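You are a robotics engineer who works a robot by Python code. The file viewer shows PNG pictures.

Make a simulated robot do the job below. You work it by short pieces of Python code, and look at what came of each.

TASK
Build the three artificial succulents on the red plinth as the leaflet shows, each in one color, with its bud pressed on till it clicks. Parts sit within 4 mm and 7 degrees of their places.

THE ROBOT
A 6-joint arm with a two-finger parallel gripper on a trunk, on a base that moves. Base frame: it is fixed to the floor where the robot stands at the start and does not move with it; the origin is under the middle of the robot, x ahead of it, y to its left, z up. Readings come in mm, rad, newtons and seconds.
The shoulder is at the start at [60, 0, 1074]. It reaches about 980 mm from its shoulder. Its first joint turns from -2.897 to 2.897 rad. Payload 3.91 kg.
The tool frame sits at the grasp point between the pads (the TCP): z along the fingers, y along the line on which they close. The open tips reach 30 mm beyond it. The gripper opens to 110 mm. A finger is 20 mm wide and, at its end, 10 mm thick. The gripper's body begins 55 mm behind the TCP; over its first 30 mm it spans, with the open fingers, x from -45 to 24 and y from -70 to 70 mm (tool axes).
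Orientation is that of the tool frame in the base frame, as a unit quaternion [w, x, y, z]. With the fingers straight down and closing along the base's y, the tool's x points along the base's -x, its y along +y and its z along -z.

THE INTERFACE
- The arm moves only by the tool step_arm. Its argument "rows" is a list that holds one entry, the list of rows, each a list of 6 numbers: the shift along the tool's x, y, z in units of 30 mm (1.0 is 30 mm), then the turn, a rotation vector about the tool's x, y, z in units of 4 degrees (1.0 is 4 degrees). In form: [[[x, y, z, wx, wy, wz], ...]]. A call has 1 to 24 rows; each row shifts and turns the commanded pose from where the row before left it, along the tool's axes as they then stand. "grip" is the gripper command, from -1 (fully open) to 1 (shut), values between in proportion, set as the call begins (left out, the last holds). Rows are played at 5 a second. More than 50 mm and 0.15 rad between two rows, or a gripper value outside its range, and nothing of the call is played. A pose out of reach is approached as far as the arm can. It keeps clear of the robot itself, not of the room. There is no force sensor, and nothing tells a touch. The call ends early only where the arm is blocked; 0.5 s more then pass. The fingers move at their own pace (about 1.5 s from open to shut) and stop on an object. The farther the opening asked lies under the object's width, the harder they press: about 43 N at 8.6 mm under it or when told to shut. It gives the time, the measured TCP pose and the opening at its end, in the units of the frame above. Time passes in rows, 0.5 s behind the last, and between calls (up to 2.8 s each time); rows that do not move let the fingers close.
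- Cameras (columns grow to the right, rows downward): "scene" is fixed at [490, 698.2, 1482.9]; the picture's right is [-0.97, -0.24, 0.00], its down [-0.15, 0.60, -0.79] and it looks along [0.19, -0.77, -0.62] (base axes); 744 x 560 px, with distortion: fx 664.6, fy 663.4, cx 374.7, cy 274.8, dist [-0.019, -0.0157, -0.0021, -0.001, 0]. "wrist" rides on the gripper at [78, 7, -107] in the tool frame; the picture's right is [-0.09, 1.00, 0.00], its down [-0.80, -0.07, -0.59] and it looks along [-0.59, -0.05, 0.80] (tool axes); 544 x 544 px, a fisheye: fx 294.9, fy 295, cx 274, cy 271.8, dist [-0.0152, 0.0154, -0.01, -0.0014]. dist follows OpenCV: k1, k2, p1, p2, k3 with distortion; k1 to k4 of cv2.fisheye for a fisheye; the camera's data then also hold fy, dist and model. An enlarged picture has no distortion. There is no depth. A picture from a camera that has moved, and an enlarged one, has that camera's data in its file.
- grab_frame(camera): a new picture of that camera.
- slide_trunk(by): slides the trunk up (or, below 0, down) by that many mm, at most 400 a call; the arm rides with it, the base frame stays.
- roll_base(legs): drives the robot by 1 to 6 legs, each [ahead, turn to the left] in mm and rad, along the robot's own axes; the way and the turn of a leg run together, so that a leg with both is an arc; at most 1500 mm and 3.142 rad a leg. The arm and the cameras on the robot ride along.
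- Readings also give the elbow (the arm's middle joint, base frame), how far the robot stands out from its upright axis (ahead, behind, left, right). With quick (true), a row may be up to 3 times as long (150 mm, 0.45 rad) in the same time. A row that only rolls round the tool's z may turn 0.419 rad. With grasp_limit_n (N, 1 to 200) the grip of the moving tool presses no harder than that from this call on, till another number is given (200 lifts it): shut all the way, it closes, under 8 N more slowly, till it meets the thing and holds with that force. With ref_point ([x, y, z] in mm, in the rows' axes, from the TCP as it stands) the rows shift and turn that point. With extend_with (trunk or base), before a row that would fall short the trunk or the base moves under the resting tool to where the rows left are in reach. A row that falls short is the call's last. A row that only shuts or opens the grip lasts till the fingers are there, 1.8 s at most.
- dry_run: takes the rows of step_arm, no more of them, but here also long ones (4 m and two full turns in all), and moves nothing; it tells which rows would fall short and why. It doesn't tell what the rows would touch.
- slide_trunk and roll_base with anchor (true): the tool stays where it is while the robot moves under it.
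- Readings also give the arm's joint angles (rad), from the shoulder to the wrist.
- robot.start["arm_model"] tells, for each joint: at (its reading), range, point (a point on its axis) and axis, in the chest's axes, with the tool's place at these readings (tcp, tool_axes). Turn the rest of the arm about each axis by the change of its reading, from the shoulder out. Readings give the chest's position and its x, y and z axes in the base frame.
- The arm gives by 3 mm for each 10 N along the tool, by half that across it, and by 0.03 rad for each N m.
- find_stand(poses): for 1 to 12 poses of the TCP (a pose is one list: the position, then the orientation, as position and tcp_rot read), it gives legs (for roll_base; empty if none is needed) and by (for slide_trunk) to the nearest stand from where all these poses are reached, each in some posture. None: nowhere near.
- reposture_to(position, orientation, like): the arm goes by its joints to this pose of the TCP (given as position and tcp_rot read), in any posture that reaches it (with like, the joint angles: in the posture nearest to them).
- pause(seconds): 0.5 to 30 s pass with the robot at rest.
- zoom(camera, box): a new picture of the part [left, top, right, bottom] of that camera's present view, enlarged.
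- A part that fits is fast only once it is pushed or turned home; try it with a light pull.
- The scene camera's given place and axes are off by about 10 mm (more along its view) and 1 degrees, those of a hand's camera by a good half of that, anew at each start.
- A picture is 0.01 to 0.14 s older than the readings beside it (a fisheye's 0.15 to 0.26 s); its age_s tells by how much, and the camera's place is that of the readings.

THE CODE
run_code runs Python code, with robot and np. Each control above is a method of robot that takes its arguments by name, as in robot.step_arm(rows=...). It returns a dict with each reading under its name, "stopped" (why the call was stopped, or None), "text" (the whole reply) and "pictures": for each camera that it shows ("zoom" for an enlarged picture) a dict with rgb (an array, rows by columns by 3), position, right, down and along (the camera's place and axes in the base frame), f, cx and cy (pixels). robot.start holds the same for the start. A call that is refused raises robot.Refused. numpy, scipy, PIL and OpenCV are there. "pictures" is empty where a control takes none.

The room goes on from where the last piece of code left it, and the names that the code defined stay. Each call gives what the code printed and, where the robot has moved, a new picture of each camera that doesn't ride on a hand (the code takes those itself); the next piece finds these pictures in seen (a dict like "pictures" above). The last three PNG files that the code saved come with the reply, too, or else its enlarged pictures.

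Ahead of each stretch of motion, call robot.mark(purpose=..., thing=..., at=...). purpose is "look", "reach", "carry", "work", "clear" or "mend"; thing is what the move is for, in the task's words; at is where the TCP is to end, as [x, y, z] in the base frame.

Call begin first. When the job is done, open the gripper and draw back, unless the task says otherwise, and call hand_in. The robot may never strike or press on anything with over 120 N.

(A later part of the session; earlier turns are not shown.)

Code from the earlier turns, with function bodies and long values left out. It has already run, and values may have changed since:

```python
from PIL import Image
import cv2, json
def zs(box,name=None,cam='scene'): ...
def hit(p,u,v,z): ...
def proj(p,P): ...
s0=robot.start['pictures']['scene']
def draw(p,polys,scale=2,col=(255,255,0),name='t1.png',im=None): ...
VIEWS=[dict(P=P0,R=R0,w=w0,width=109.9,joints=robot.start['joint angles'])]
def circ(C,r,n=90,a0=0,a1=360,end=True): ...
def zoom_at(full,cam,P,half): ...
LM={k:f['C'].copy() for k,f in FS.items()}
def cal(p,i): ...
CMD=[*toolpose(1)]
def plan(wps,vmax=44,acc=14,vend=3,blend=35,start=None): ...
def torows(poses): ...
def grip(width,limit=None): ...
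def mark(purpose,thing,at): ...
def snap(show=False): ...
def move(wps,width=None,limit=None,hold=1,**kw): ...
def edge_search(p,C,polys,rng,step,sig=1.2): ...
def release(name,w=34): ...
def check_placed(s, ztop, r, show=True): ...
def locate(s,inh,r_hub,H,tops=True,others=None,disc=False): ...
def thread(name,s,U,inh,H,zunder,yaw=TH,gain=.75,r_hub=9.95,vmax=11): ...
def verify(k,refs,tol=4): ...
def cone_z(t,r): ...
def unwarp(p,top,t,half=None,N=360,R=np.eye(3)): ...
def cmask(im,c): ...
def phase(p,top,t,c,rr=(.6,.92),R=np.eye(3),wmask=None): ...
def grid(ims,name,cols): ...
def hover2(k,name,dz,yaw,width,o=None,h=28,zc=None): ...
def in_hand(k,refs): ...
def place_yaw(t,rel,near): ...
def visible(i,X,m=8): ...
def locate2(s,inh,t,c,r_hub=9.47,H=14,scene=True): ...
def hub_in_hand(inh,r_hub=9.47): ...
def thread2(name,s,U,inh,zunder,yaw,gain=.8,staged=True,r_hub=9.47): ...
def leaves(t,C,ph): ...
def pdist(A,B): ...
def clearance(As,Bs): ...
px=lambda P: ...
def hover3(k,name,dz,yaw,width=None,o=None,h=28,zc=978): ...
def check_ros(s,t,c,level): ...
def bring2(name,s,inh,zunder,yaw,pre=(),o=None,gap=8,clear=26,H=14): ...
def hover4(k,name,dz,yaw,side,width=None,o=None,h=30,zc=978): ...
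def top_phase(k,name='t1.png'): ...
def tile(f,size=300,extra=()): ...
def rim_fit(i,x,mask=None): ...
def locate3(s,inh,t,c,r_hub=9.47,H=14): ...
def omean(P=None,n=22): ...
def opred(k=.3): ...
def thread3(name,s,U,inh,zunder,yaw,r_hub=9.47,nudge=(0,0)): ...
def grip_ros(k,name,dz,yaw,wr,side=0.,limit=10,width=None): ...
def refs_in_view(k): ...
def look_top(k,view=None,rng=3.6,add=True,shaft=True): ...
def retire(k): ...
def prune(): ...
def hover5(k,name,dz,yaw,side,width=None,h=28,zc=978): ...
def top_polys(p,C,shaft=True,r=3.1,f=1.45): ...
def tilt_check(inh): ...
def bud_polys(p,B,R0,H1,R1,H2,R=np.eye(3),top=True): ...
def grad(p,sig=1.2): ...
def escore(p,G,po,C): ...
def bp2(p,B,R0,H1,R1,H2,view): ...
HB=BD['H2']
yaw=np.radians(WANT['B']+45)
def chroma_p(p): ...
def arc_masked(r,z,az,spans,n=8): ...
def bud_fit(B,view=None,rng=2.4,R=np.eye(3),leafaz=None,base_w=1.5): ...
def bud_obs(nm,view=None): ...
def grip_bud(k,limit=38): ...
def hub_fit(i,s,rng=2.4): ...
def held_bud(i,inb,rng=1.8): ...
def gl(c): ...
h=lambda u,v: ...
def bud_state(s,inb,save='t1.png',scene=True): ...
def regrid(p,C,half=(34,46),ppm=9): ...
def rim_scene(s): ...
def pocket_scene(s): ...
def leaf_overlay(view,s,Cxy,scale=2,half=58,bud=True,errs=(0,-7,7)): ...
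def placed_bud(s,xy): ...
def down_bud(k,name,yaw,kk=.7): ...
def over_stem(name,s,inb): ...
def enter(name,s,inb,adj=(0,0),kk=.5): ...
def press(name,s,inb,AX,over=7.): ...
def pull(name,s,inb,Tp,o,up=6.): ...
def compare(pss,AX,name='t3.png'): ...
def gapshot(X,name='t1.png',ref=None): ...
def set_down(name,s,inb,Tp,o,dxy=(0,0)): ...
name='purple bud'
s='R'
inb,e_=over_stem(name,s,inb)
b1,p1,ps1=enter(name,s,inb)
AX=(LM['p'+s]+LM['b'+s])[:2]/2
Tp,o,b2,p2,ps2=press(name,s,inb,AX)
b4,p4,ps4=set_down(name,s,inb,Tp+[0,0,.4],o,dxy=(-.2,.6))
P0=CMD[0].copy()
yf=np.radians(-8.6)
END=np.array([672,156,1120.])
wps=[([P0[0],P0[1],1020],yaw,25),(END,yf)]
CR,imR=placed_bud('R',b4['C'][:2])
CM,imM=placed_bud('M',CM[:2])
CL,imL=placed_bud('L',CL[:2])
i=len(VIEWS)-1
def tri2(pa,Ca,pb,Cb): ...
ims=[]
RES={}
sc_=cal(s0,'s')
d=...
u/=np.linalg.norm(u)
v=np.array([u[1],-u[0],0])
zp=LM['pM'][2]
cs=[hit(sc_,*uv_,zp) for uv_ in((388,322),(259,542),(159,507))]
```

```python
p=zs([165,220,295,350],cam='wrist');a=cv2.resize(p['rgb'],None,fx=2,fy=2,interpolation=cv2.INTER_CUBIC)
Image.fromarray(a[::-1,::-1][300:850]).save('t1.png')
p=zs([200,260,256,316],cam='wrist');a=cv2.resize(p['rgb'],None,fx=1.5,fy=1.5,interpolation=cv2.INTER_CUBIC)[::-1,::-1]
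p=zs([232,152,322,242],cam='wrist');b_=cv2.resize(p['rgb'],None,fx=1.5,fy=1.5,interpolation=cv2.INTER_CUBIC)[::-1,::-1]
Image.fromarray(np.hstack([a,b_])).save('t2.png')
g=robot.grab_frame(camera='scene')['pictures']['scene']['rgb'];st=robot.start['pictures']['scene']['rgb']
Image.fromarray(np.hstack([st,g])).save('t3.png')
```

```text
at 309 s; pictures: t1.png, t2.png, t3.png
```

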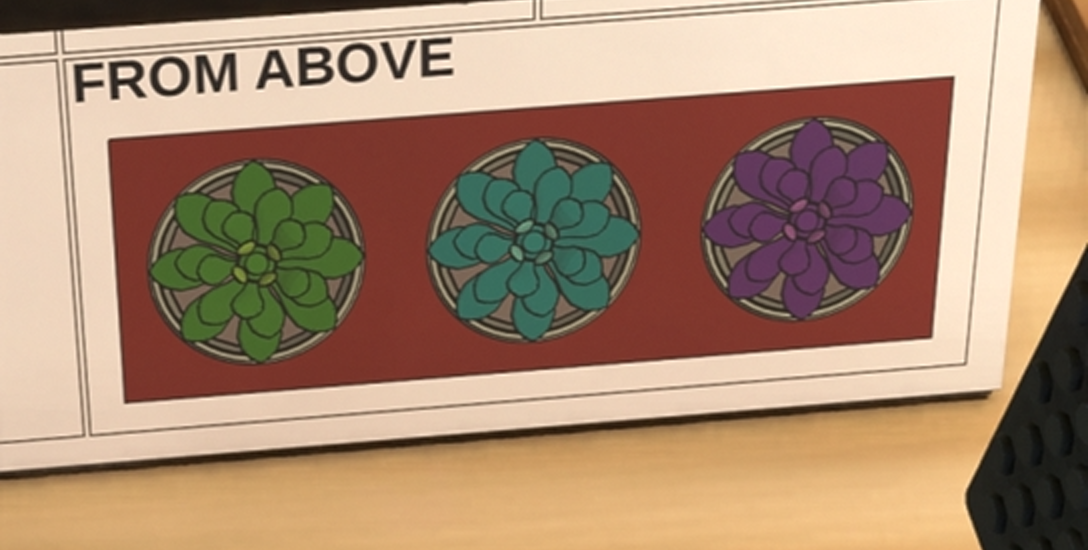

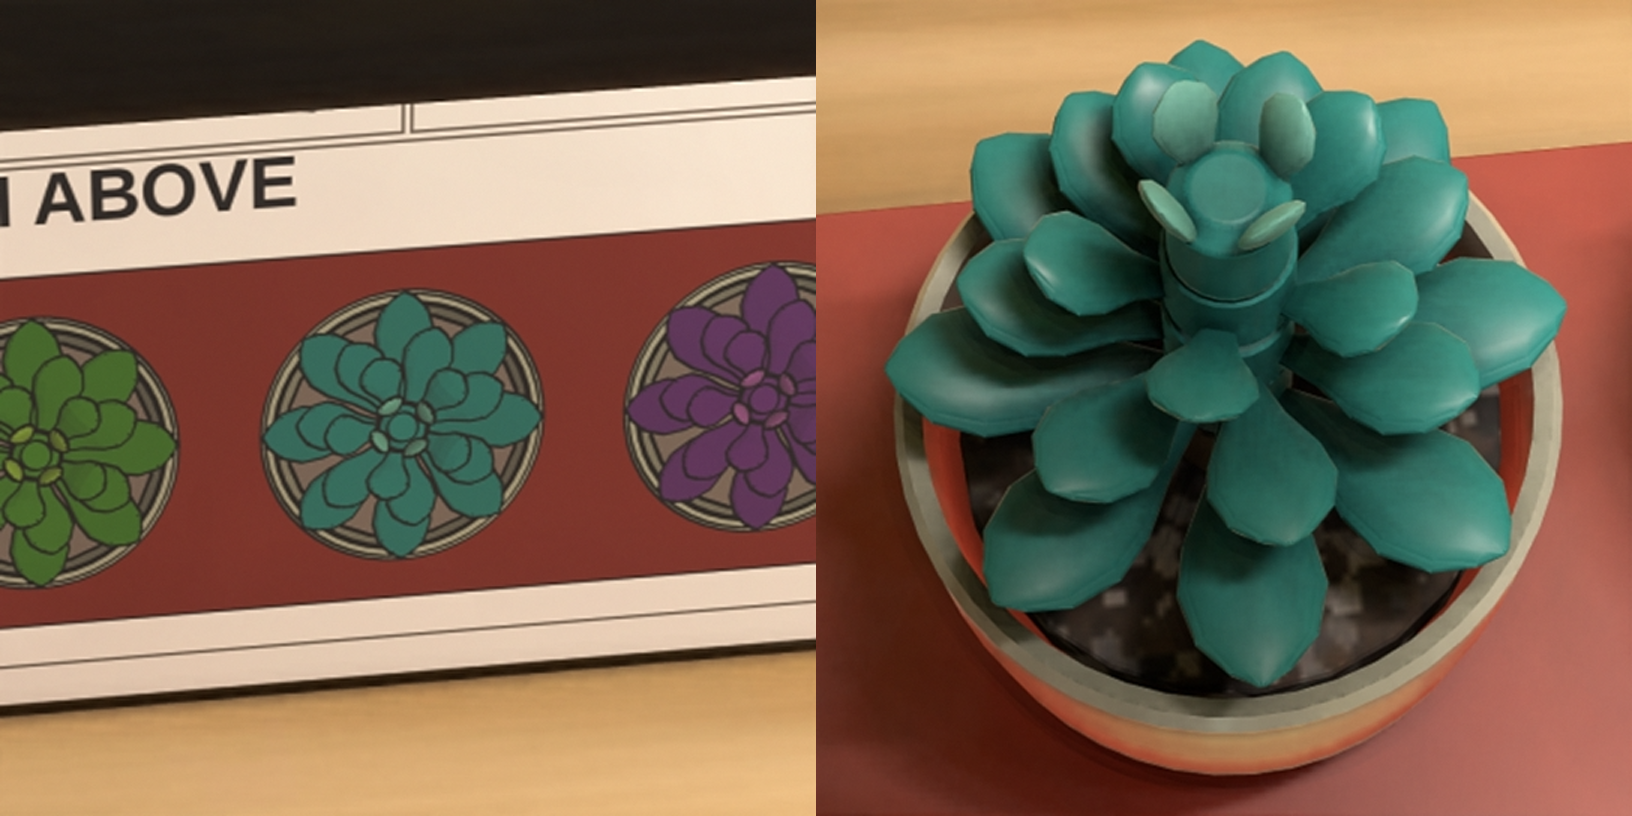

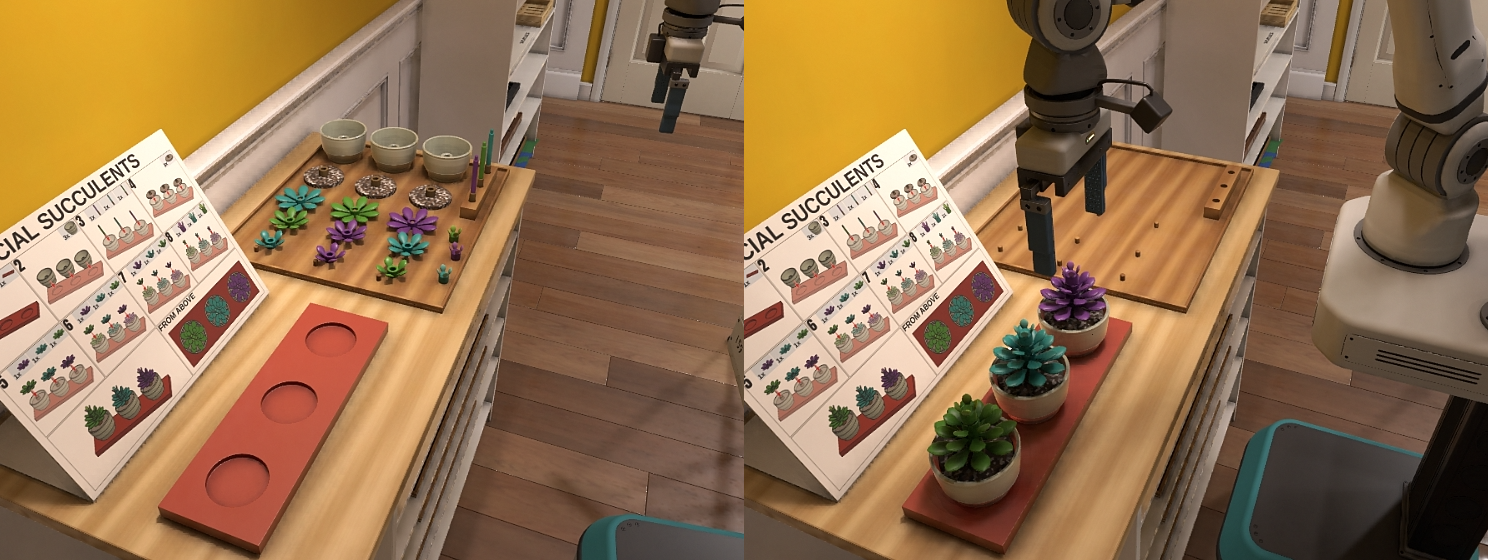

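Request:
hand_in()

```text
Handed in.
```

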